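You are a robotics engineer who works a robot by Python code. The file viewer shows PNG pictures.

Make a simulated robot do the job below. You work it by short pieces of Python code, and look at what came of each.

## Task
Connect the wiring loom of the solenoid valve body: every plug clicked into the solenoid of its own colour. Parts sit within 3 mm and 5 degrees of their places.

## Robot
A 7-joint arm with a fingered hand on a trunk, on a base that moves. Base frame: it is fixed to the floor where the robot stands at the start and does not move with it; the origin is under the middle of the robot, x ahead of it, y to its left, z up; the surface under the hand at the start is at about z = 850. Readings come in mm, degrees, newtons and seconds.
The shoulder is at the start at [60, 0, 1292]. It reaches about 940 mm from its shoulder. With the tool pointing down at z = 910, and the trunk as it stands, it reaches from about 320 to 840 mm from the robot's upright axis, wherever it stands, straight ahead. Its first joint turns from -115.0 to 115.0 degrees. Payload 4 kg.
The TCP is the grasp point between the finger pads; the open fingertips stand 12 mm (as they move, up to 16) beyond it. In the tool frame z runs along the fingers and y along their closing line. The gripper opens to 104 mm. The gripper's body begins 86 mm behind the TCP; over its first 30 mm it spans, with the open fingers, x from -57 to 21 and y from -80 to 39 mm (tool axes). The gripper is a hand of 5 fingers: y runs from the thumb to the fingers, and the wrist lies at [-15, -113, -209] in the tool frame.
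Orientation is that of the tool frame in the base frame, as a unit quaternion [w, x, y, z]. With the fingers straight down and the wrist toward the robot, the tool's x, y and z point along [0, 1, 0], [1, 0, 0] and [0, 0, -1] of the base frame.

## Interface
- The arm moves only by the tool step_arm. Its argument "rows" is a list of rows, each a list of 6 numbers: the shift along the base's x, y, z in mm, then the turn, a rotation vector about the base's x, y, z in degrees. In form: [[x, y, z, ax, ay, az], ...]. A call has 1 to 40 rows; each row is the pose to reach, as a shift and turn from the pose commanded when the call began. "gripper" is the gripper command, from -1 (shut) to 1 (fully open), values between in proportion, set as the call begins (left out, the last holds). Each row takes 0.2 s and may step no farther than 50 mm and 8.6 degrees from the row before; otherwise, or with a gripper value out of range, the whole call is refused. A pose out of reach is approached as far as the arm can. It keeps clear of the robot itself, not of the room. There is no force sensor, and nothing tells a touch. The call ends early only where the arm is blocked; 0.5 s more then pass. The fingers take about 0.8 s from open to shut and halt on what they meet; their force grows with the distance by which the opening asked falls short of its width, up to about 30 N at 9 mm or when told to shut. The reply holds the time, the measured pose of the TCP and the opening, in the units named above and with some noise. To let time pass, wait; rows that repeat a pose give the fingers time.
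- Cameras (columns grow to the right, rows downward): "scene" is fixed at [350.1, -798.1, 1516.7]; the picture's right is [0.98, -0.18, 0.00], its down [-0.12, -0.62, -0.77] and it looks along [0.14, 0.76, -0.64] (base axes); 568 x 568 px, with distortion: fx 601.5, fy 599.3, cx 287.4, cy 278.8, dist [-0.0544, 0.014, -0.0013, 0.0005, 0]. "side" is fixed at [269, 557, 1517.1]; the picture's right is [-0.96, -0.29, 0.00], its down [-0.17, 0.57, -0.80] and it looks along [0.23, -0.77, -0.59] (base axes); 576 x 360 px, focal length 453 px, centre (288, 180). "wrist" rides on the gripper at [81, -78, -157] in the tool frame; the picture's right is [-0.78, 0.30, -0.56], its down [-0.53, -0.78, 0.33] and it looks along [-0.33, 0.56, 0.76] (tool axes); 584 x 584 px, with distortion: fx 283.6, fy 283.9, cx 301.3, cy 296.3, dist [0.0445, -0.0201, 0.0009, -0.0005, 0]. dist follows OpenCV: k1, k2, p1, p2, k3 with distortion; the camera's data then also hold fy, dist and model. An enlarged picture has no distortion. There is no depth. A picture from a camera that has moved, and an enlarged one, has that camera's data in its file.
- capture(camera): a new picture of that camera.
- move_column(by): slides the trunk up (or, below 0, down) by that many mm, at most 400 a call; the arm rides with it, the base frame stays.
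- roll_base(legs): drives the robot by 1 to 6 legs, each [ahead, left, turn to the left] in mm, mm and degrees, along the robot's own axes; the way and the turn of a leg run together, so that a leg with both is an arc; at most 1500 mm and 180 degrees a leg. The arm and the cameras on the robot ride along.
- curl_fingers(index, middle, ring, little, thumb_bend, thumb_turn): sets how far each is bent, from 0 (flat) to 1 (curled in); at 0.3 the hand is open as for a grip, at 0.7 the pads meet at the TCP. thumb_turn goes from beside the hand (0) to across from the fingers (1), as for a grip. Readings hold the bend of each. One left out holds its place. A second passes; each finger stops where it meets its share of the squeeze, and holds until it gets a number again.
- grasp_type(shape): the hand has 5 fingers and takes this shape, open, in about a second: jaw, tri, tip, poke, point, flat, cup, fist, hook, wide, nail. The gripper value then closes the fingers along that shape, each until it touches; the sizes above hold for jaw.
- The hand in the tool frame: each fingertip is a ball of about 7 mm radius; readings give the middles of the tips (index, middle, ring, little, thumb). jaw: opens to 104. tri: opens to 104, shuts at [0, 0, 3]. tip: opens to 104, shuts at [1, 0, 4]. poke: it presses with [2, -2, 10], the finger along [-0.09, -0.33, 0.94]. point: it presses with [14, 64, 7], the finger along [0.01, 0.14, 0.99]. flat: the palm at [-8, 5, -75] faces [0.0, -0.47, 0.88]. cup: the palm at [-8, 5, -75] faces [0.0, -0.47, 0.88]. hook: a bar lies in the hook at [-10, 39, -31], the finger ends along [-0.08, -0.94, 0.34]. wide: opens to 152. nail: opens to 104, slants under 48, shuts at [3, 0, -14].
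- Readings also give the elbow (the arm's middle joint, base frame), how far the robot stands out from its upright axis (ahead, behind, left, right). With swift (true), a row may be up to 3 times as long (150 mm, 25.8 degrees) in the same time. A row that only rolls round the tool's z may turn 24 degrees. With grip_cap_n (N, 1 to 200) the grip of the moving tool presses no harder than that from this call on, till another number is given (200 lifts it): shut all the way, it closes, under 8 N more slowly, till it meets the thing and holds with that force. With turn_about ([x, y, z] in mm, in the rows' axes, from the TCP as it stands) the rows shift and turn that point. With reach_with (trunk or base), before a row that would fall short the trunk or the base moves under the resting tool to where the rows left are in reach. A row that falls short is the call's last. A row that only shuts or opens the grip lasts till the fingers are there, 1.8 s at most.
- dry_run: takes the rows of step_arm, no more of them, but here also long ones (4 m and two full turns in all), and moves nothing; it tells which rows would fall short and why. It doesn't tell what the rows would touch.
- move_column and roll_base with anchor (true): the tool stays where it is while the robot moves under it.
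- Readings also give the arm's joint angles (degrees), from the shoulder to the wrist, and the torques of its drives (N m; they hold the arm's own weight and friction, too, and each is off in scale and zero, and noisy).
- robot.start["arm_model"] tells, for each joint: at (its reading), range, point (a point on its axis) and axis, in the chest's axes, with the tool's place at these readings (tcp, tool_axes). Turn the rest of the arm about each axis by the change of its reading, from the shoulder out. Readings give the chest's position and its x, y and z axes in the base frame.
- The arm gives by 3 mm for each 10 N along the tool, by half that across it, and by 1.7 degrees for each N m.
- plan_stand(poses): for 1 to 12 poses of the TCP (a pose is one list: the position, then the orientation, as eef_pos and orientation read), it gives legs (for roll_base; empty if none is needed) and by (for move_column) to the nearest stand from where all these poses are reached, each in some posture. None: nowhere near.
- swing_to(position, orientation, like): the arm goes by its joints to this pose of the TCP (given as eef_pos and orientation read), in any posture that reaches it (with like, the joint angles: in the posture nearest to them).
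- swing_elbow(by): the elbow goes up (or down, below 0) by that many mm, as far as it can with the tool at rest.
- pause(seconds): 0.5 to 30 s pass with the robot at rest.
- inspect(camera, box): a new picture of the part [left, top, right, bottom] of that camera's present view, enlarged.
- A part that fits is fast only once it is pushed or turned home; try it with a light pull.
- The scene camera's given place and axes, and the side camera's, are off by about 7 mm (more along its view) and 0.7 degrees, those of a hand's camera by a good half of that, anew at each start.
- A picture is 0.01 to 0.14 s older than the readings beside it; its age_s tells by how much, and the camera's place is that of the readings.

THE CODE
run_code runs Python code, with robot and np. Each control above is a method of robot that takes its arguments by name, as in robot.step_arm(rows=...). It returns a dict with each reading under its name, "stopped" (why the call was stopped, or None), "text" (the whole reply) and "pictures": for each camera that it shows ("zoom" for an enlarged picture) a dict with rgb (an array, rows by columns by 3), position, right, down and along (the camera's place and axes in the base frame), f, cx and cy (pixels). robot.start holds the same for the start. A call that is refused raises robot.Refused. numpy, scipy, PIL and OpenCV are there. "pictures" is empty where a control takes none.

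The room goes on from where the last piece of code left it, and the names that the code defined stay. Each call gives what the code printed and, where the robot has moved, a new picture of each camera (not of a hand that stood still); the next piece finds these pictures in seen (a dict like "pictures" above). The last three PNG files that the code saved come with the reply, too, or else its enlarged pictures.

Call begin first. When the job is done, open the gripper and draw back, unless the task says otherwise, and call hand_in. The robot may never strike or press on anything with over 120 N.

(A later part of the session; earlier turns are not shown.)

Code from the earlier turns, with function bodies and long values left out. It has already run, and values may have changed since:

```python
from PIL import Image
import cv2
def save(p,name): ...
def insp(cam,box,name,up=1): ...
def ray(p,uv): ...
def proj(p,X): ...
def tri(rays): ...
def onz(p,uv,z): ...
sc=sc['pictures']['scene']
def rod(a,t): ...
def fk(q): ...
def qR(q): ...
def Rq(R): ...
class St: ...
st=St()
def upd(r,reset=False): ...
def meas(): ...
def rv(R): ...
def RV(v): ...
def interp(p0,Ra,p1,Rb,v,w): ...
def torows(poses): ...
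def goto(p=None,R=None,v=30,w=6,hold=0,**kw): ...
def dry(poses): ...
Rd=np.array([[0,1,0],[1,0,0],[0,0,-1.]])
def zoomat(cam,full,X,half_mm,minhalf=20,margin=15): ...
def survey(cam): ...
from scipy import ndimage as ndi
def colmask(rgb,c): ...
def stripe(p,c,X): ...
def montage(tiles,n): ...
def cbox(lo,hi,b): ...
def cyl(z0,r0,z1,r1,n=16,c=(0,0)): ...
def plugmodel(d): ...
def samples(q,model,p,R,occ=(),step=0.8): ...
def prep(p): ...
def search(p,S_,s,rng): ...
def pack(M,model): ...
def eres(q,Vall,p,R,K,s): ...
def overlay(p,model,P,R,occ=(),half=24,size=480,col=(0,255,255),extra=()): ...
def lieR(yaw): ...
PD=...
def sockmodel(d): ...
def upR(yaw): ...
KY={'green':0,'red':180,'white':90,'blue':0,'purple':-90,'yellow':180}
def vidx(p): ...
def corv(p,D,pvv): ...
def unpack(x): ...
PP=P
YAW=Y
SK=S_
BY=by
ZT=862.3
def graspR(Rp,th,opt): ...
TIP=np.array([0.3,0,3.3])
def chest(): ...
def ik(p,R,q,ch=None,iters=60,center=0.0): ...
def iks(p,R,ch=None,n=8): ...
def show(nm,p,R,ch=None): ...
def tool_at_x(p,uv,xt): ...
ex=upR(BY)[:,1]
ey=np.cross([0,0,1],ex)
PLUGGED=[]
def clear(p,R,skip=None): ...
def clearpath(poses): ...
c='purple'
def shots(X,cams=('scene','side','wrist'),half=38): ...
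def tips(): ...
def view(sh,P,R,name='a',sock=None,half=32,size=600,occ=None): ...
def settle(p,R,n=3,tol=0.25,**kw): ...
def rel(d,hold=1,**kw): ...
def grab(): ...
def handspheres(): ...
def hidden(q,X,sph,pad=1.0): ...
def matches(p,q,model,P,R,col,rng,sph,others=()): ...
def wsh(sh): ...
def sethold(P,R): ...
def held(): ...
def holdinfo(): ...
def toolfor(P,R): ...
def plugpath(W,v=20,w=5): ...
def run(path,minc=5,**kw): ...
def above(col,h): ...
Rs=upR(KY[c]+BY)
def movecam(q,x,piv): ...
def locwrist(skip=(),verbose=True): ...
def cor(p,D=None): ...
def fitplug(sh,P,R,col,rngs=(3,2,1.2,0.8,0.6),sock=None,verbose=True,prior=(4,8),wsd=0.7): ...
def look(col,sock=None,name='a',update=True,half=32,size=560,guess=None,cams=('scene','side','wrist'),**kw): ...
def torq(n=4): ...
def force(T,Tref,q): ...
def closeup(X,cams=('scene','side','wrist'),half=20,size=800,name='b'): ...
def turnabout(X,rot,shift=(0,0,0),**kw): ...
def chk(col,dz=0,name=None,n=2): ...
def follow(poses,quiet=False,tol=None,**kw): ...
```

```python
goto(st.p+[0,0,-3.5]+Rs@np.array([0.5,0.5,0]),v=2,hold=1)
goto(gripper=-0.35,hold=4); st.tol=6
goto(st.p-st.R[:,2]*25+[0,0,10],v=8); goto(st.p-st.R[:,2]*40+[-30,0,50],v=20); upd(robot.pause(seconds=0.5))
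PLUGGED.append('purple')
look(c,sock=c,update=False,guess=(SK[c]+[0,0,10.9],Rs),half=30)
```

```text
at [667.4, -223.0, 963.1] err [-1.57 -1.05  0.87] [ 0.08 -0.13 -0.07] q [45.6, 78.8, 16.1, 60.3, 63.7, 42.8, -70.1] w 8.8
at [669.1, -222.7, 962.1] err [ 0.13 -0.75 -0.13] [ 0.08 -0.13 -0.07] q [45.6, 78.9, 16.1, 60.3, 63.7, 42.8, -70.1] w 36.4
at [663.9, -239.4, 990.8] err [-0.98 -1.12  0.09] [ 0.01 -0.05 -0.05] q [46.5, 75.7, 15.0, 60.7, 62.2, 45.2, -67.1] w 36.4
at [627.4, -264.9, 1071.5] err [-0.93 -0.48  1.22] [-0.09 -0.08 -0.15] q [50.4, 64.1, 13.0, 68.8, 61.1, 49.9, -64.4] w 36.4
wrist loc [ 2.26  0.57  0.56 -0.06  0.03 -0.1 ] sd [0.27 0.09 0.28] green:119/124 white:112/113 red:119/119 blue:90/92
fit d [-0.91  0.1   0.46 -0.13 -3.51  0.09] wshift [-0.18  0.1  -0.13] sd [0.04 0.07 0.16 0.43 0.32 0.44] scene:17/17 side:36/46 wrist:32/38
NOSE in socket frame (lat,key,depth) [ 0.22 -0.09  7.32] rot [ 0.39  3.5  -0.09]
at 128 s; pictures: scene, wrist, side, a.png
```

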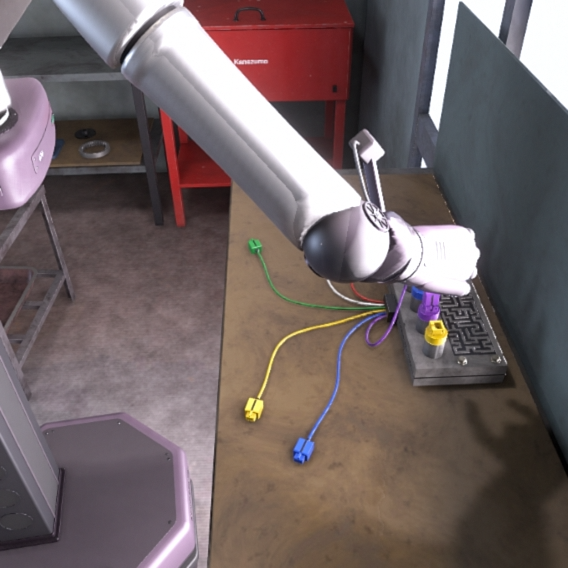

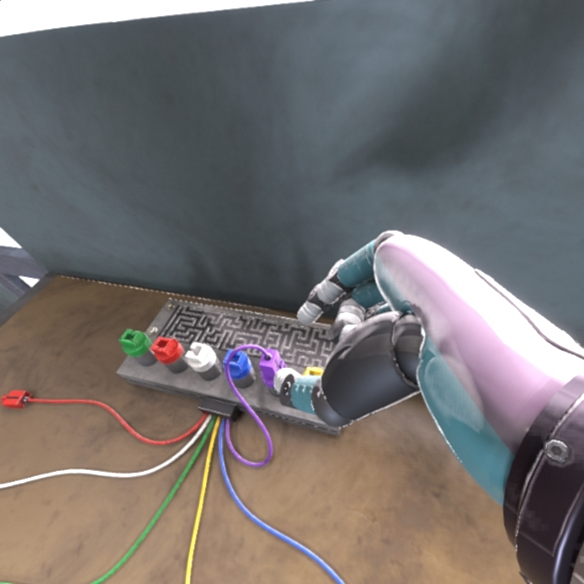

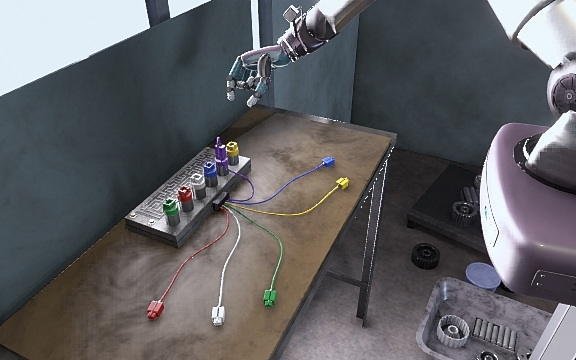

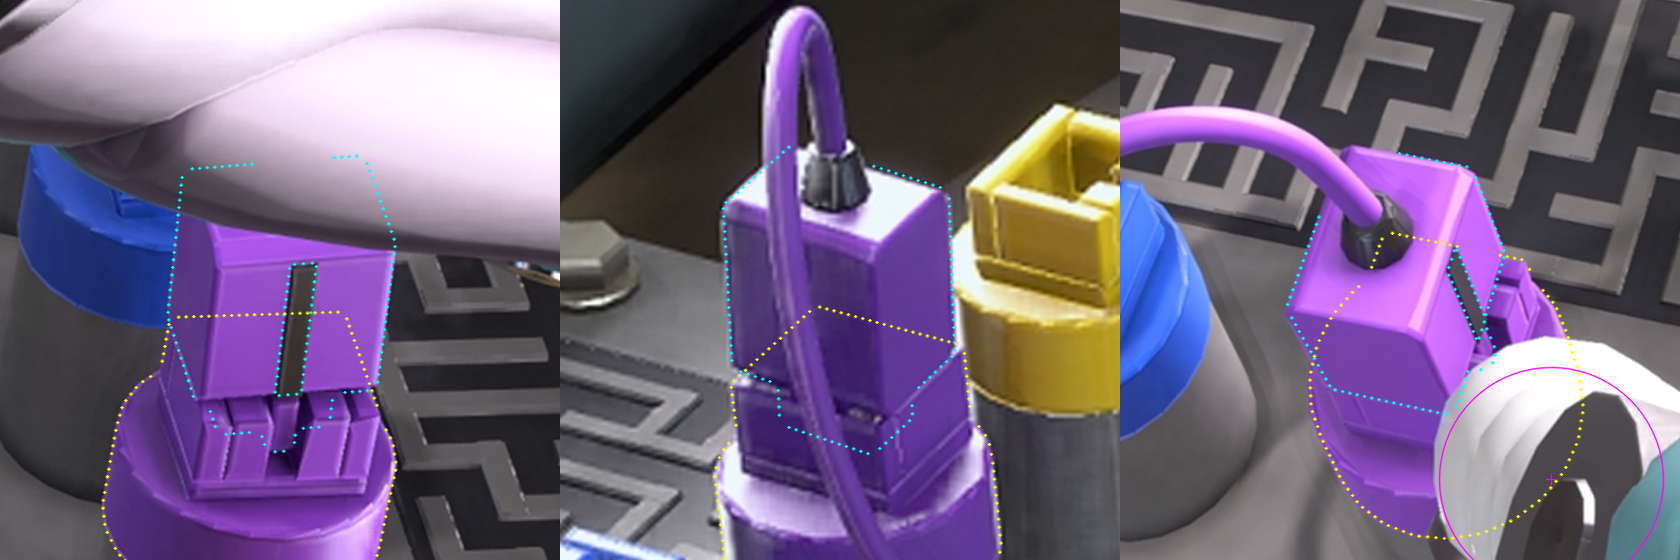

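```python
Rt=graspR(Rs,50,'A'); pt=SK[c]+[0,0,11.5]-Rt@np.array([1.5,0,3.6])
goto(pt-Rt[:,2]*30+[0,0,8],Rt,v=20); goto(pt,Rt,v=6,hold=1); Tref,_=torq(2)
goto(gripper=-1,grip_cap_n=5,hold=5); goto(gripper=-1,grip_cap_n=20,hold=3); chk(c)
st.tol=16
goto(st.p+Rs@np.array([0.7,0,4]),v=2,hold=1); chk(c)
goto(st.p+Rs@np.array([0,0,-3]),v=2,hold=1); chk(c)
goto(gripper=-0.35,hold=4); st.tol=6; chk(c,name='a')
```

```text
at [666.5, -239.3, 995.0] err [0.53 0.91 0.22] [ 0.12 -0.16 -0.04] q [43.7, 75.0, 11.5, 57.9, 58.2, 47.2, -61.2] w 36.4
at [668.7, -221.5, 964.5] err [-0.14 -0.36  0.7 ] [ 0.16 -0.04  0.08] q [42.9, 78.1, 13.2, 58.1, 59.3, 44.2, -64.0] w 36.4
at [668.6, -221.8, 964.7] err [-0.24 -0.66  0.9 ] [ 0.13 -0.01  0.01] q [43.0, 78.1, 13.2, 58.1, 59.3, 44.1, -64.1] w 14.3
at [668.6, -221.9, 964.4] err [-0.24 -0.76  0.6 ] [ 0.13 -0.01  0.01] q [43.0, 78.1, 13.2, 58.1, 59.3, 44.1, -64.1] w 12.5
F [-1.15 -0.35 -0.85] in socket [-1.08  0.51  0.85]
wrist loc [ 0.71  1.44 -0.69  0.01  0.03 -0.04] sd [0.1  0.05 0.18] green:121/126 white:109/110 red:121/121 blue:86/88
fit d [ 0.82 -0.2   0.18 -0.3   2.42  0.91] wshift [0.09 0.01 0.08] sd [0.1  0.15 0.17 0.48 0.44 0.55] side:14/19 wrist:23/27
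NOSE in socket frame (lat,key,depth) [0.29 0.19 7.17] rot [-0.23  1.14 -1.02]
at [668.5, -222.2, 962.6] err [-1.03 -0.96  2.8 ] [ 0.12 -0.16 -0.04] q [42.9, 78.5, 13.2, 57.6, 59.2, 44.3, -64.0] w 12.3
F [-2.16  0.13  5.53] in socket [-2.16  0.19 -5.53]
wrist loc [ 0.79 -1.32 -0.54 -0.08  0.03  0.02] sd [0.1  0.06 0.18] green:116/123 white:110/112 red:120/121 blue:84/87
fit d [ 0.71  0.27 -0.13  0.46 -1.43 -0.87] wshift [0.13 0.03 0.09] sd [0.11 0.15 0.17 0.52 0.67 0.43] side:15/18 wrist:28/34
NOSE in socket frame (lat,key,depth) [ 1.39 -0.39  7.29] rot [ 0.42  2.49 -0.14]
at [668.7, -222.1, 962.9] err [-0.83 -0.86  0.1 ] [ 0.13 -0.01  0.01] q [42.9, 78.3, 13.1, 57.8, 59.1, 44.2, -63.8] w 12.3
F [-1.6  -0.38  0.65] in socket [-1.53  0.61 -0.65]
wrist loc [ 0.59  0.23 -0.08 -0.06  0.05  0.02] sd [0.1  0.05 0.18] green:120/124 white:110/111 red:122/122 blue:84/87
fit d [-0.49 -0.14  0.1  -0.76  2.8   0.55] wshift [0.05 0.02 0.01] sd [0.1  0.15 0.17 0.41 0.44 0.43] side:14/20 wrist:32/37
NOSE in socket frame (lat,key,depth) [0.06 0.2  7.21] rot [-0.74 -0.16 -0.7 ]
at [669.0, -221.8, 962.7] err [-0.53 -0.56 -0.1 ] [ 0.13 -0.01  0.01] q [42.9, 78.3, 13.2, 57.9, 59.2, 44.1, -64.0] w 34.5
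F [-0.16  0.28  0.08] in socket [-0.2  -0.26 -0.08]
wrist loc [ 0.68  0.22 -0.04 -0.06  0.06  0.02] sd [0.1  0.05 0.18] green:119/123 white:110/111 red:122/122 blue:85/88
fit d [-0.1   0.01  0.16  0.32 -0.9  -0.36] wshift [-0.01  0.03 -0.04] sd [0.08 0.15 0.2  0.41 0.39 0.4 ] side:34/44 wrist:34/40
NOSE in socket frame (lat,key,depth) [0.24 0.07 7.05] rot [-0.29  0.68 -0.34]
at 143 s; pictures: scene, wrist, side, a.png
```

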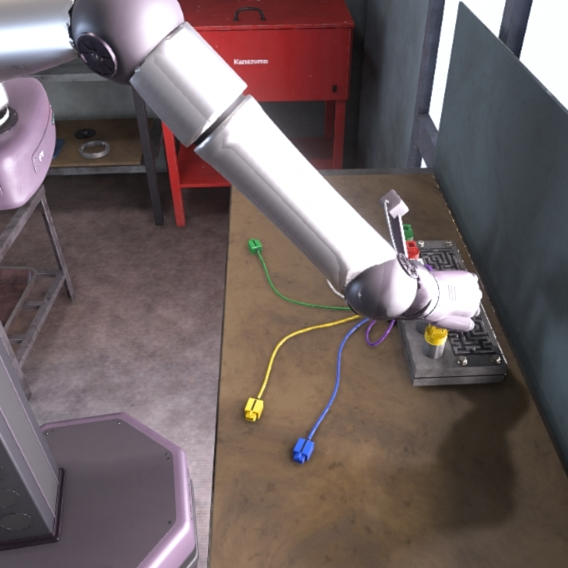

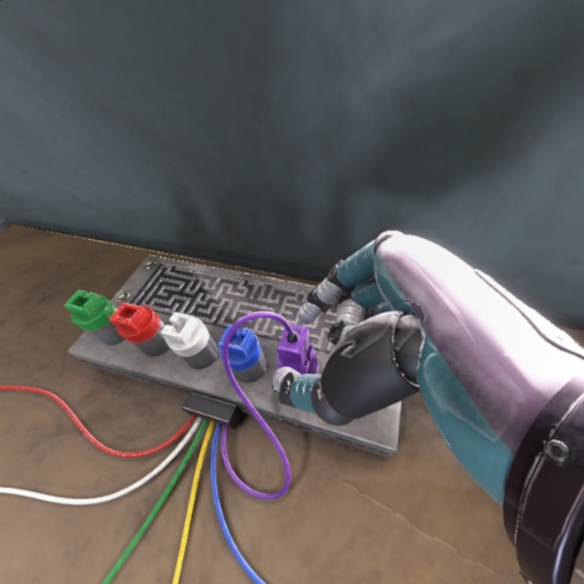

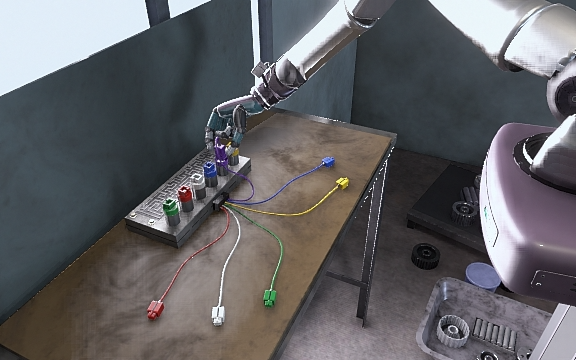

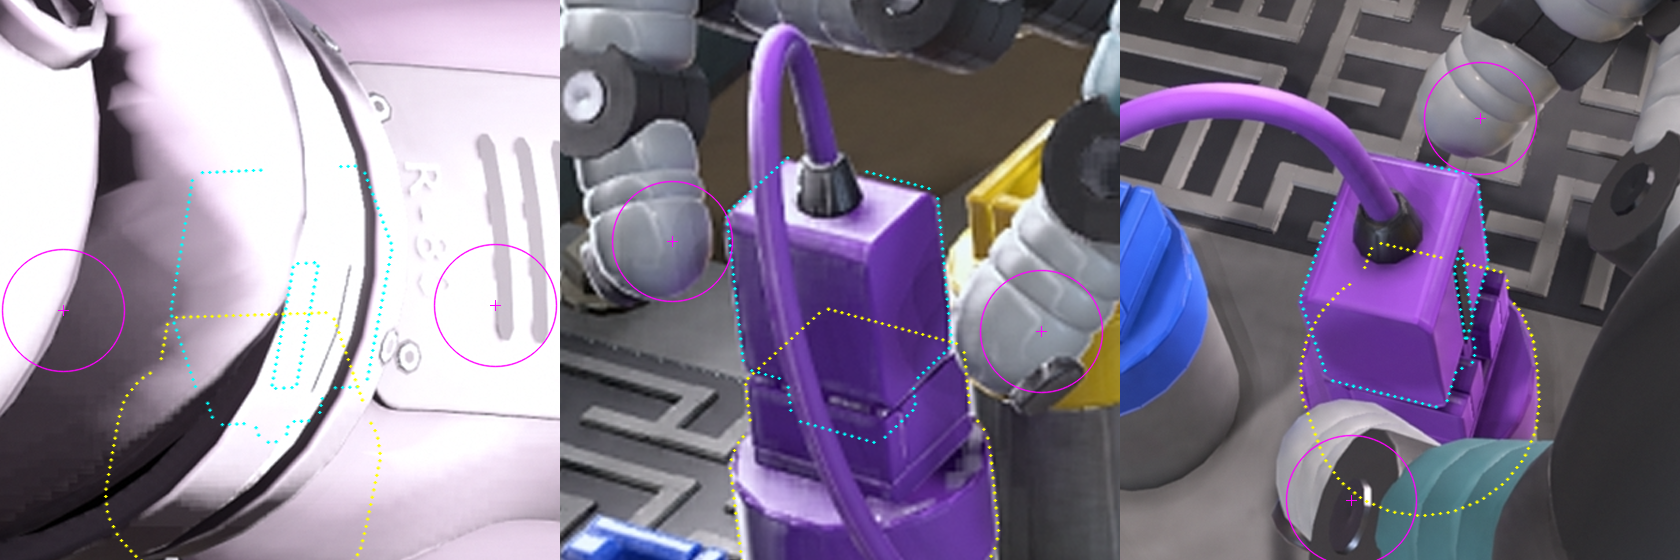

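```python
goto(st.p-st.R[:,2]*25+[0,0,10],v=8); goto(st.p-st.R[:,2]*40+[-30,0,50],v=20)
run(interp(st.p,st.R,np.array([500,-300,1090.]),RV([0,0,-20])@RV([0,15,0])@Rd,30,6))
look(c,sock=c,update=False,guess=(SK[c]+[0,0,11.5],Rs),name=None)
sh=closeup([645,-190,940],half=100,size=640)
```

```text
at [666.5, -236.5, 992.4] err [-0.64  0.63  0.45] [ 0.13 -0.01  0.01] q [43.0, 75.2, 10.7, 58.0, 59.6, 47.1, -61.9] w 34.5
at [632.5, -264.3, 1071.4] err [-0.81 -1.74 -1.19] [ 0.07  0.13 -0.11] q [47.1, 64.2, 9.8, 65.3, 57.3, 51.8, -59.0] w 34.5
{'table': (212.8, 'lPIP'), 'wall': (126.6, 'iPIP'), 'body': (176.2, 'rPIP'), 'sock': (109.7, 'iDIP')}
at [498.9, -299.8, 1092.2] err [-1.1  0.2  2.2] [-0.11 -0.05 -0.11] q [26.5, 40.3, -15.5, 92.9, 33.2, 30.2, -42.9] w 34.5
wrist loc [ 0.78  0.19  0.26 -0.16 -0.02  0.07] sd [0.33 0.24 0.38] white:124/126 red:127/129 yellow:73/75 blue:89/92
fit d [ 0.01  0.   -0.4   0.47  0.16  0.94] wshift [-0.05 -0.2  -0.04] sd [0.03 0.05 0.08 0.31 0.23 0.26] scene:71/77 side:34/39 wrist:22/28
NOSE in socket frame (lat,key,depth) [-0.07 -0.14  7.61] rot [ 0.44 -0.23 -0.94]
at 149 s; pictures: scene, wrist, side, b.png
```

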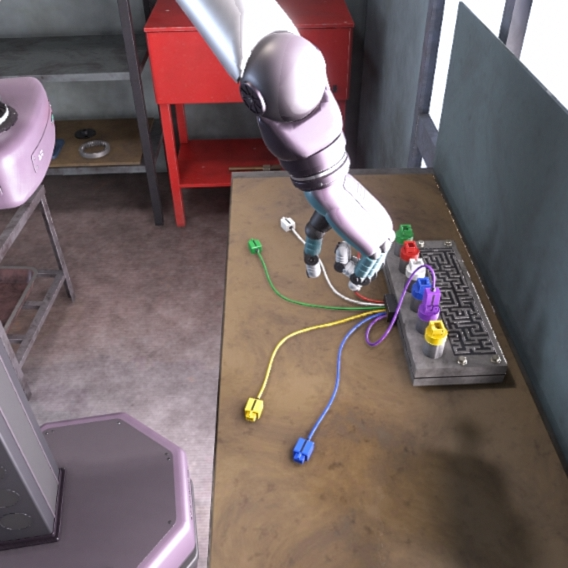

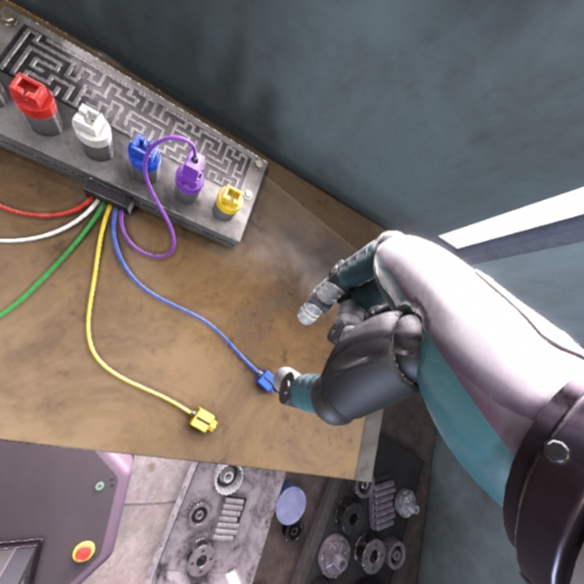

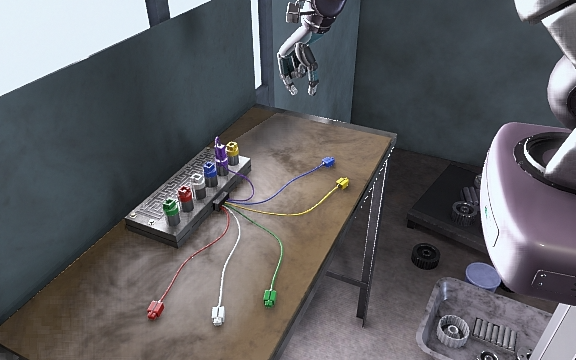

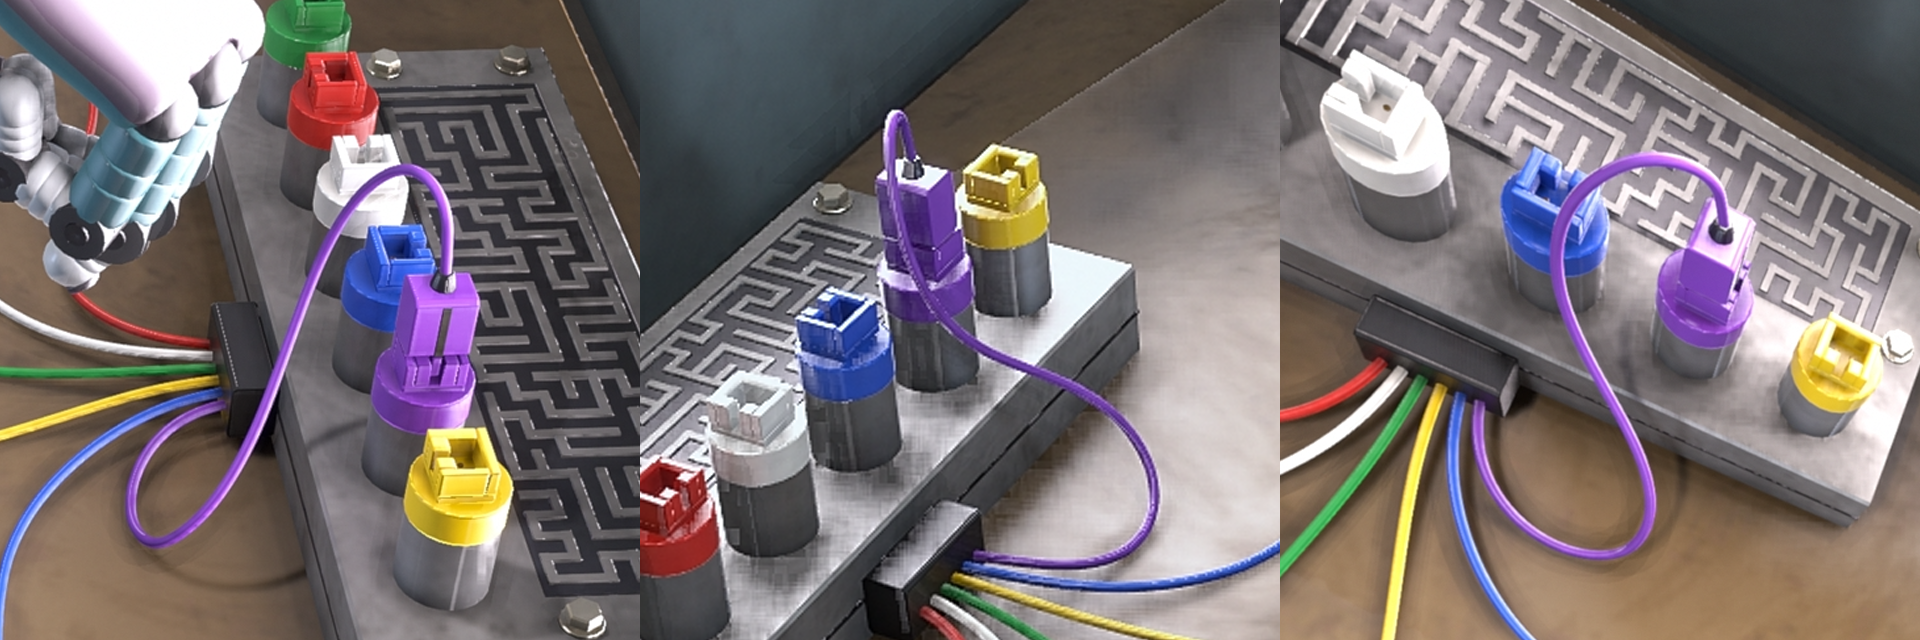

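```python
def wire3d(sh,col,ref='wrist',n=25,zr=(862,1040)):
    from scipy.ndimage import distance_transform_edt as edt
    DT={k:edt(~colmask(p['rgb'],col)) for k,p in sh.items()}
    p=sh[ref]; m=colmask(p['rgb'],col); d=edt(m); sk=(d>=ndi.maximum_filter(d,3)-0.3)&(d>1.5)&(ndi.maximum_filter(d,25)<10)
    pts=np.argwhere(sk)[:,::-1]+.5; sel=[]
    for a in pts:
        if all(np.linalg.norm(a-b)>30 for b in sel): sel.append(a)
    out=[]
    for a in sel:
        o,dd=ray(cor(p),a); zz=np.arange(zr[0],zr[1],0.5); X=o+dd*((zz-o[2])/dd[2])[:,None]; cost=0
        for k,pk in sh.items():
            if k==ref: continue
            uv=proj(cor(pk),X); H,W=DT[k].shape; cost=cost+DT[k][np.clip(uv[:,1].astype(int),0,H-1),np.clip(uv[:,0].astype(int),0,W-1)]
        j=np.nonzero(cost<=cost.min()+0.5)[0]
        if cost.min()<3: out.append(X[int(np.median(j))])
    return np.array(out)
W=wire3d(sh,'purple'); print(np.c_[(W-SK['blue'])@ex,(W-SK['blue'])@ey,W[:,2]-SK['blue'][2]].round(0))
```

```text
[[ -8. -27.  51.]
 [ -3. -36.  48.]
 [-12. -19.  44.]
 [-16. -13.  34.]
 [ -1. -43.  41.]
 [-21. -10.  21.]
 [  5. -40.  11.]
 [-26. -10.   8.]
 [  7. -56.  -1.]
 [-31. -13.  -3.]
 [-35. -18. -13.]
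 [-39. -25. -22.]
 [-44. -33. -31.]
 [-57.   6. -76.]
 [-50. -41. -39.]
 [-68.  -0. -78.]
 [-56. -49. -49.]
 [-77.  -9. -81.]
 [-64. -55. -60.]
 [-82. -19. -85.]
 [-75. -55. -74.]
 [-84. -31. -85.]
 [-82. -44. -82.]]
at 149 s; pictures: none, as the robot has not moved
```

```python
def locate(col,**kw):
    P,R=look(col,update=False,guess=(PP[col],lieR(YAW[col])),name=kw.pop('name',None),**kw)
    n=R[:,2]; print(col,'was',PP[col],round(YAW[col],1),'now',P,round(np.degrees(np.arctan2(n[1],n[0])),1),'key',R[:,1])
    PP[col]=np.r_[P[:2],869.75]; YAW[col]=float(np.degrees(np.arctan2(n[1],n[0])))
def hover(col,th,opt,dn=-0.5,via=()):
    Rp=lieR(YAW[col]); st.Rg=graspR(Rp,th,opt); st.pg=PP[col]+[0,0,1.6]+Rp[:,2]*dn-st.Rg@TIP
    path=[]; cur=(st.p,st.R)
    for w in list(via)+[(st.pg+[0,0,120],st.Rg)]:
        path+=interp(*cur,np.array(w[0],float),w[1],30,6); cur=path[-1]
    path+=interp(*cur,st.pg+[0,0,30],st.Rg,20,6); run(path,gripper=-0.3)
    print('at grasp',clear(st.pg,st.Rg))
def grab(col,cap=25):
    goto(st.pg,st.Rg,v=6,hold=1); goto(gripper=-1,grip_cap_n=5,hold=6,quiet=True); goto(gripper=-1,grip_cap_n=cap,hold=4); print(st.r['fingertips'])
    sethold(PP[col],lieR(YAW[col])); goto(st.p+[0,0,40],v=8); upd(robot.pause(seconds=0.5)); look(col)
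c='blue'; locate(c)
for th in (110,120,130):
    R=graspR(upR(KY[c]+BY),th,'A'); p=SK[c]+[0,0,11]-R@TIP; show(f'blue {th}',p,R); print(clear(p,R))
hover(c,50,'A'); locate(c,name='a',half=45)
```

```text
fit d [-0.02  0.04 -0.03 -0.47 -0.19  0.34] wshift [ 0.85 -0.22  0.62] sd [0.02 0.04 0.03 0.21 0.18 0.11] scene:144/150 side:68/117 wrist:72/72
blue was [ 451.6  -370.92  869.75] -124.3 now [ 451.58 -370.88  869.72] -123.9 key [-0.    0.01  1.  ]
blue 110 
    m54 [  51.   87.   59.   56.  -23.   51. -113.] elbow [ 281. -272. 1306.] wrist [ 602. -275. 1166.]
    m49 [ 55. 106.  95.  56. 112. -65.  82.] elbow [ 253. -277. 1194.] wrist [ 602. -275. 1166.]
    m45 [  14.   77.  -28.   56. -102.  -70.   28.] elbow [ 393.  -81. 1370.] wrist [ 602. -275. 1166.]
{'table': (104.2, 'iDIP'), 'wall': (96.0, 'lPIP'), 'body': (66.5, 'iDIP'), 'sock': (-4.8, 'tIP')}
blue 120 
    m53 [  59.   92.   68.   65.  -35.   42. -115.] elbow [ 242. -299. 1278.] wrist [ 568. -269. 1153.]
    m48 [ 62. 107.  91.  65. 113. -54.  78.] elbow [ 220. -295. 1189.] wrist [ 568. -269. 1153.]
    m35 [  2.  84. -53.  65. -69. -80.  14.] elbow [ 410.  -10. 1327.] wrist [ 568. -269. 1153.]
{'table': (102.3, 'iDIP'), 'wall': (106.8, 'lPIP'), 'body': (64.6, 'iDIP'), 'sock': (-4.2, 'tIP')}
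blue 130 
    m52 [ 15.  72. -23.  72. -83. -63.  -6.] elbow [ 384.  -87. 1394.] wrist [ 536. -265. 1134.]
    m46 [  66.   99.   75.   72.  -48.   36. -117.] elbow [ 204. -314. 1234.] wrist [ 536. -265. 1134.]
    m42 [ 67. 113.  95.  72. 105. -48.  73.] elbow [ 188. -296. 1152.] wrist [ 536. -265. 1134.]
{'table': (100.1, 'iDIP'), 'wall': (118.0, 'lPIP'), 'body': (62.4, 'iDIP'), 'sock': (-2.8, 'tIP')}
{'table': (37.3, 'iDIP'), 'wall': (225.4, 'iMCP'), 'body': (91.9, 'iMCP'), 'sock': (129.3, 'iMCP')}
at [454.0, -367.4, 904.8] err [0.84 1.13 1.1 ] [-0.12  0.05 -0.08] q [-19.7, 100.0, -58.5, 92.2, 46.5, 0.6, -6.5] w 35.8
at grasp {'table': (7.3, 'iDIP'), 'wall': (251.8, 'iMCP'), 'body': (81.3, 'iMCP'), 'sock': (129.3, 'iMCP')}
fit d [ 0.14  0.6  -0.88  0.28 -0.34 -0.28] wshift [-0.2  -1.3  -1.95] sd [0.08 0.35 0.52 0.21 0.19 0.14] scene:139/148 wrist:86/102
blue was [ 451.58 -370.88  869.75] -123.9 now [ 451.71 -370.28  868.87] -124.2 key [-0.01 -0.    1.  ]
at 154 s; pictures: scene, wrist, side, a.png
```

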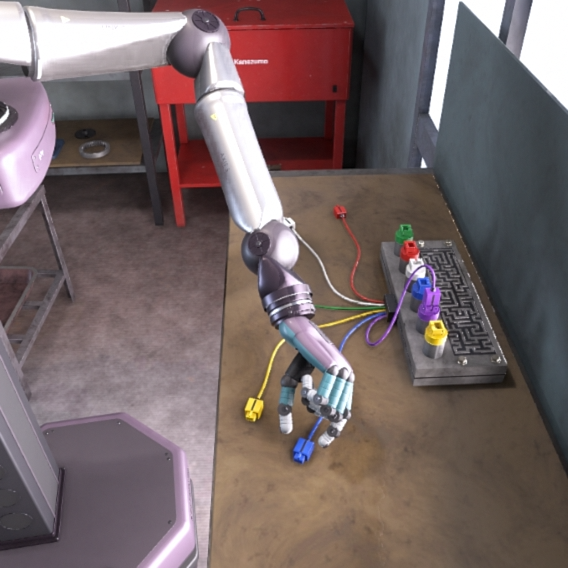

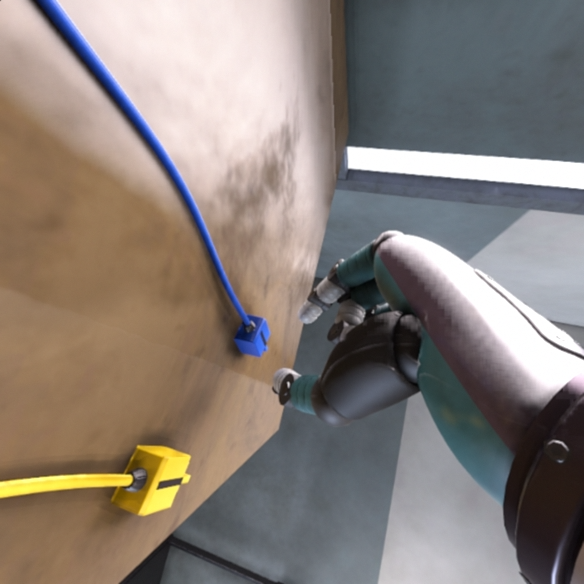

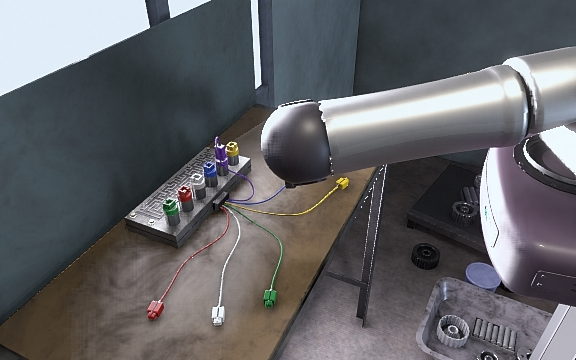

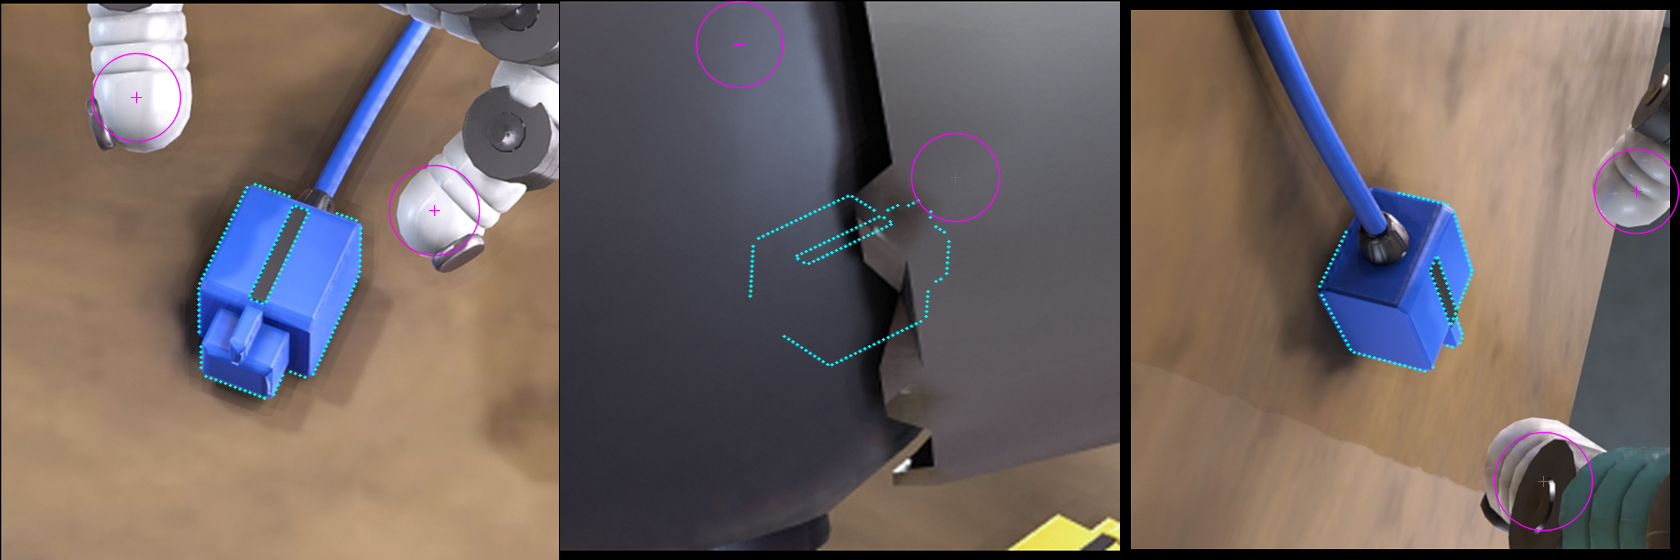

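```python
PP[c]=np.array([451.58,-370.88,869.75]); YAW[c]=-124.0
st.pg=st.pg+lieR(YAW[c])[:,2]*-1.0
grab(c)
```

```text
at [452.9, -367.8, 874.9] err [-0.82 -0.1   1.2 ] [-0.12  0.05 -0.08] q [-20.3, 105.5, -59.3, 88.9, 48.6, 1.9, -3.6] w 35.8
at [452.8, -368.1, 874.7] err [-0.92 -0.4   1.  ] [-0.12  0.05 -0.08] q [-20.3, 105.5, -59.3, 88.9, 48.6, 1.9, -3.6] w 9.3
[[0.0, 12.6, 4.1], [-8.1, -3.5, -57.7], [-25.3, -4.4, -65.0], [-37.0, -6.3, -69.9], [0.2, -14.8, 3.6]]
at [454.0, -368.2, 914.3] err [ 0.28 -0.5   0.6 ] [-0.12  0.05 -0.08] q [-19.4, 98.1, -58.2, 93.4, 45.1, 0.0, -6.8] w 9.3
fit d [-1.06 -0.23  0.49 -0.48  1.43 -0.12] wshift [-0.32  0.27 -0.86] sd [0.1  0.4  0.56 0.27 0.31 0.22] scene:88/106 wrist:41/45
held at [-0.31 -0.75  5.76] theta 48.8 tool y in plug [ 1.    0.02 -0.  ] tips in plug [array([13.33,  1.07, -1.5 ]), array([-14.07,   0.81,  -1.92])]
at 161 s; pictures: scene, wrist, side, a.png
```

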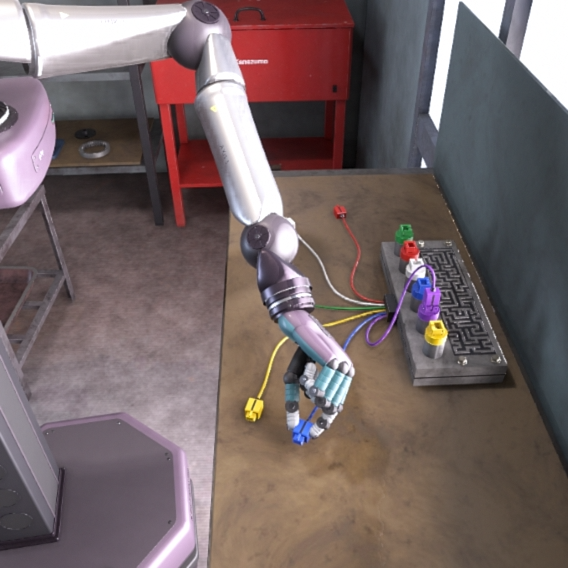

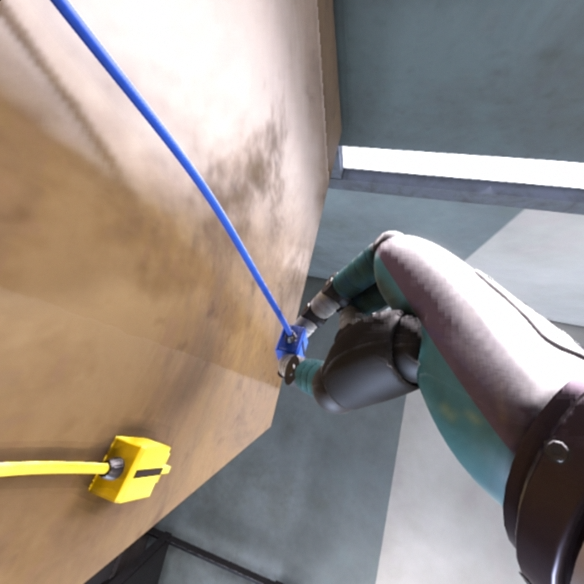

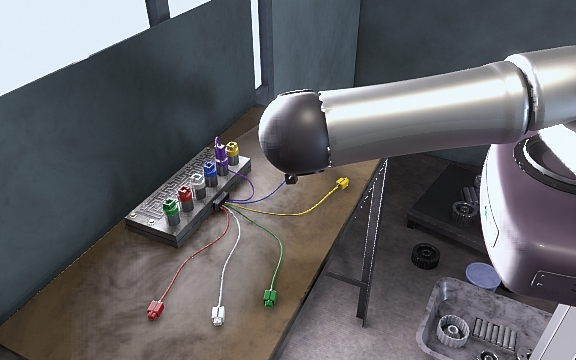

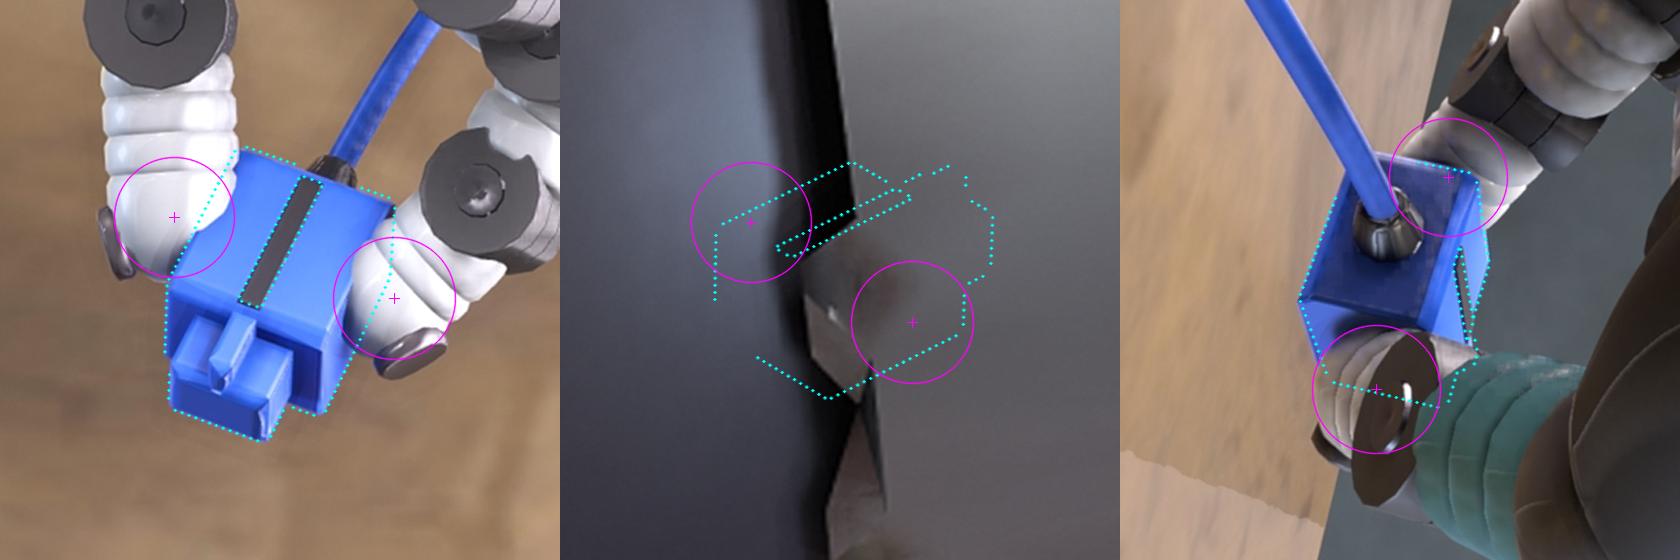

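```python
Rv=upR(-100); Pv=np.array([505,-335,ZT+PD[6]])
P,R=held(); Rm=RV(rv(Rv@R.T)*0.5)@R
run(plugpath([([485,-345,935],Rm),(Pv+[0,0,30],Rv),(Pv+[0,0,5],Rv)],v=12)); look(c)
P,R=held(); print(P-Pv,rv(Rv.T@R))
```

```text
{'table': (22.8, 'lPIP'), 'wall': (228.7, 'iPIP'), 'body': (80.6, 'iDIP'), 'sock': (128.6, 'iMCP')}
at [504.6, -340.7, 890.5] err [-0.45 -2.07 -0.06] [0.25 0.07 0.06] q [83.2, 99.4, 55.7, 58.7, -9.6, 44.4, -48.2] w 9.0
fit d [ 1.85 -0.22  0.14  0.54  3.2  -3.74] wshift [0.54 0.   0.26] sd [0.17 0.61 0.43 0.44 0.28 0.81] side:54/57 wrist:5/10
held at [-0.12  1.11  5.75] theta 48.7 tool y in plug [ 1.   -0.05 -0.06] tips in plug [array([11.43,  0.43, -2.  ]), array([-16.91,   1.7 ,  -2.29])]
[ 1.85 -0.22  5.14] [-0.03 -3.24  3.74]
at 167 s; pictures: scene, wrist, side, a.png
```

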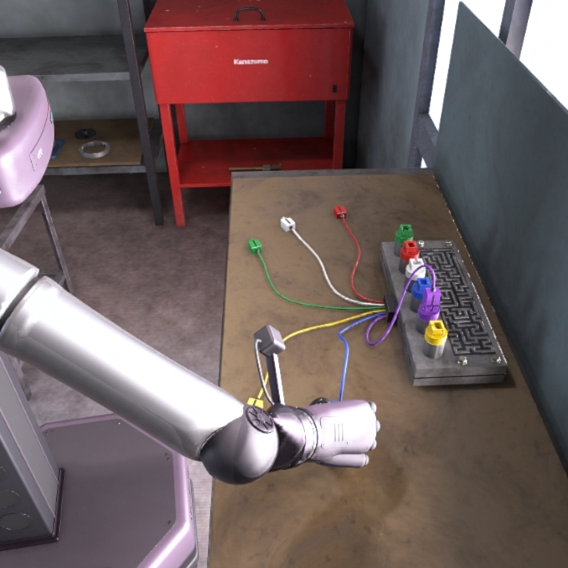

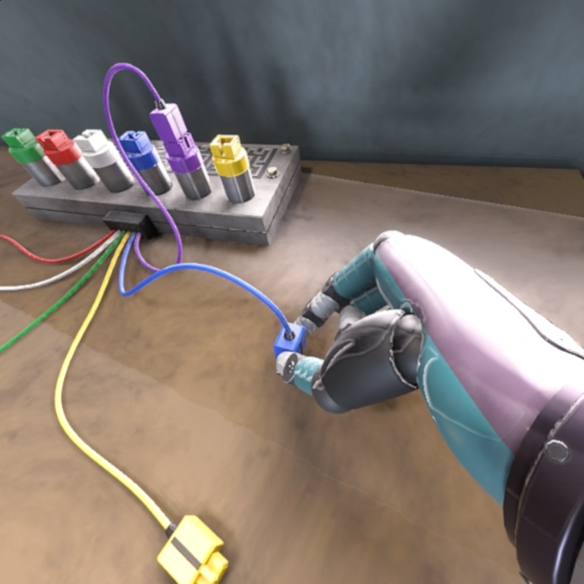

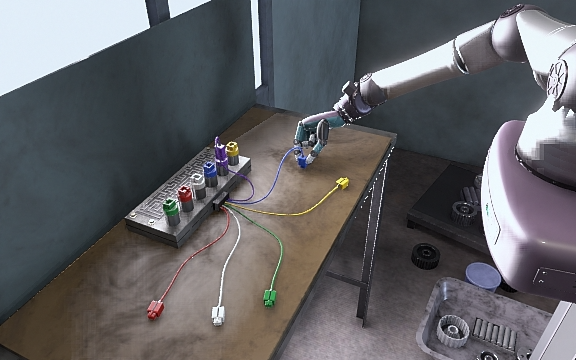

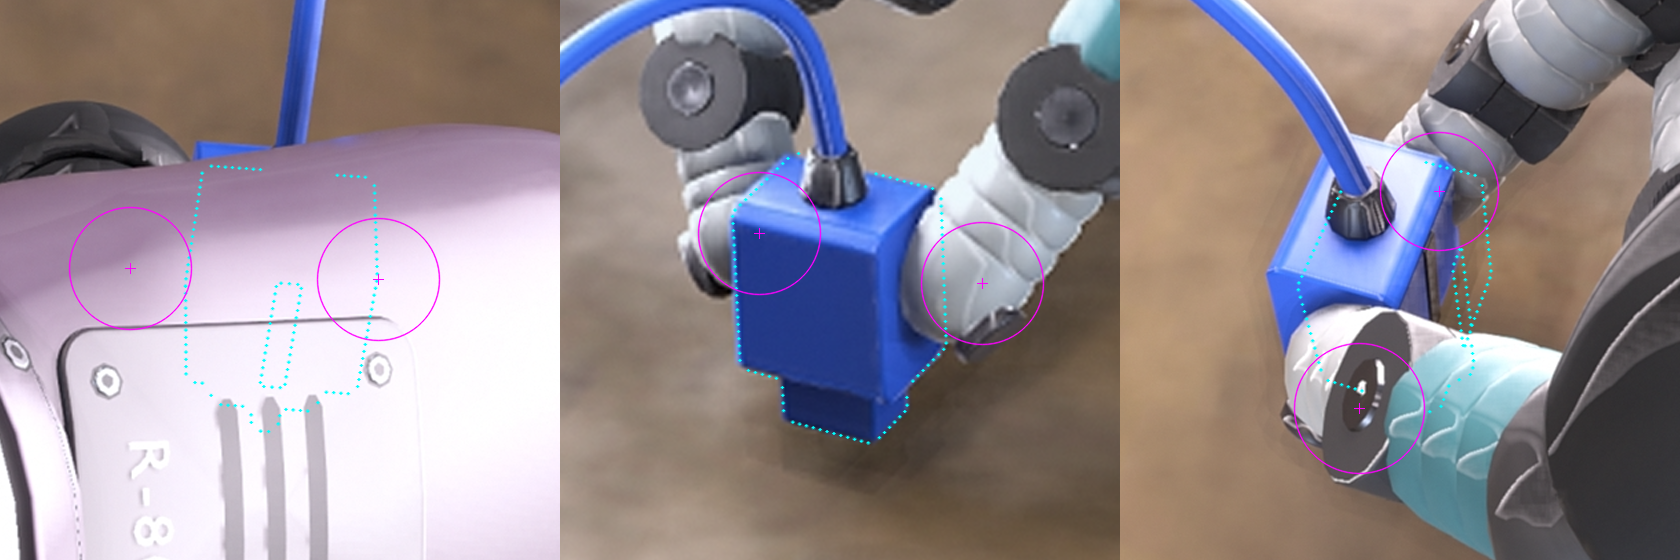

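```python
P,R=held(); look(c,guess=(P+np.array([0.5,2.6,1.8]),R),rngs=(4,3,2,1.2,0.8,0.6)); print(st.r['fingertips'])
P,R=held(); print(P-Pv,rv(Rv.T@R))
```

```text
fit d [-1.24  0.28  0.36  0.85  0.17  0.78] wshift [-0.13 -0.45  0.11] sd [0.17 0.57 0.41 0.4  0.28 0.51] side:50/66 wrist:37/47
held at [ 3.32 -0.16  5.89] theta 49.5 tool y in plug [ 1.   -0.04 -0.07] tips in plug [array([12.91,  3.23, -0.04]), array([-15.45,   4.08,  -0.17])]
[[0.0, 12.6, 4.1], [-8.1, -3.5, -57.7], [-25.3, -4.4, -65.0], [-37.0, -6.3, -69.9], [1.4, -15.7, 2.7]]
[1.1  2.66 7.3 ] [ 0.75 -3.58  2.93]
at 167 s; pictures: a.png
```

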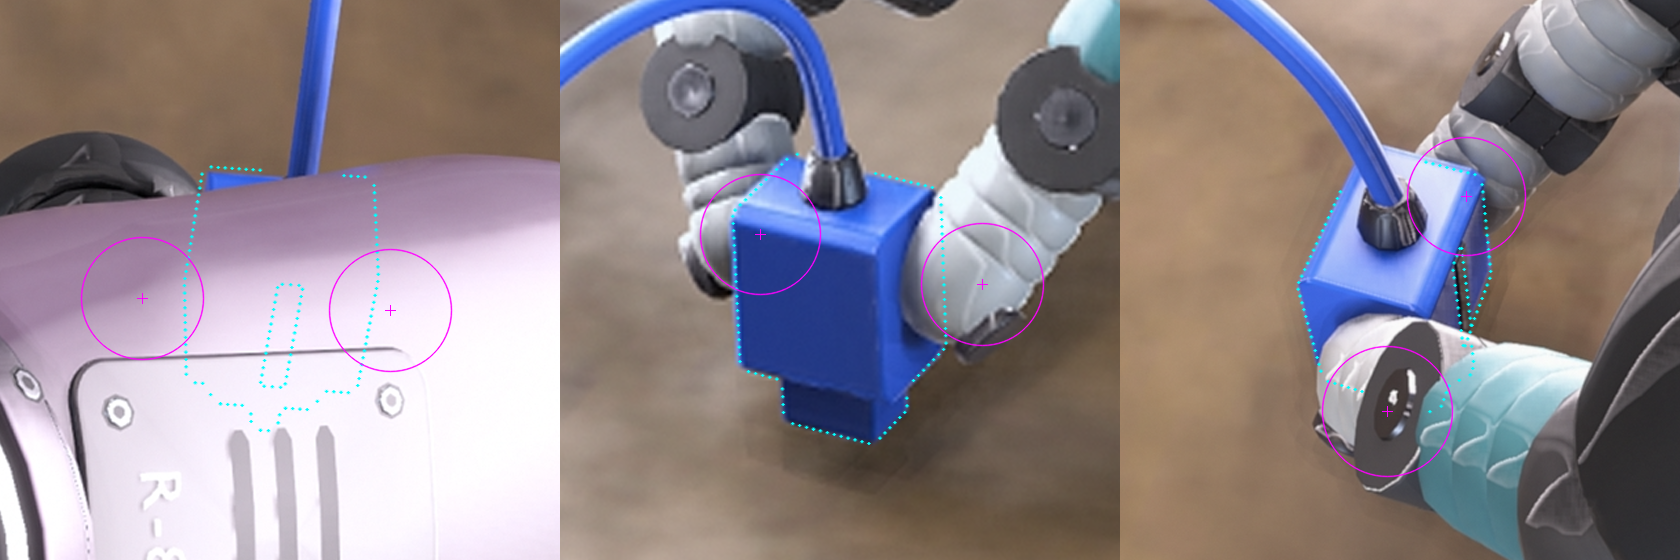

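```python
def wz(): return robot.inspect(camera='wrist',box=[255,300,335,380])['pictures']['zoom']['rgb']
a=wz(); upd(robot.pause(seconds=6)); b=wz(); Image.fromarray(np.hstack([a,b,cv2.absdiff(a,b)])).save('a.png')
q=cor(dict(sc,cam='scene'))
WL={'blue':[(387,313),(370,316),(352,331),(341,350),(338,380),(333,397),(322,416),(311,437)],
'yellow':[(386,311),(365,314),(335,323),(300,331),(283,340),(273,355),(267,378),(260,397)],
'green':[(385,307),(350,308),(315,306),(292,303),(277,293),(268,277),(259,254)],
'white':[(385,304),(362,303),(343,297),(330,282),(320,260),(305,243),(293,231)],
'red':[(384,301),(367,300),(355,291),(353,277),(359,258),(358,245),(345,221)]}
for k,w in WL.items():
    X=np.array([onz(q,uv,866) for uv in w]); print(k,X[0],np.linalg.norm(np.diff(X,axis=0),axis=1).sum(),np.linalg.norm(X[-1]-X[0]))
```

```text
blue [ 637.81 -141.4   866.  ] 287.3112332402786 271.6386501640337
yellow [ 637.72 -136.51  866.  ] 296.81670702915784 264.77363943157496
green [ 639.12 -126.94  866.  ] 302.28323136389133 255.81649907884648
white [ 641.39 -119.92  866.  ] 281.45543238082496 257.768100075599
red [ 642.07 -112.48  866.  ] 271.32203720168803 240.43798623789752
at 173 s; pictures: scene, wrist, side, a.png
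```

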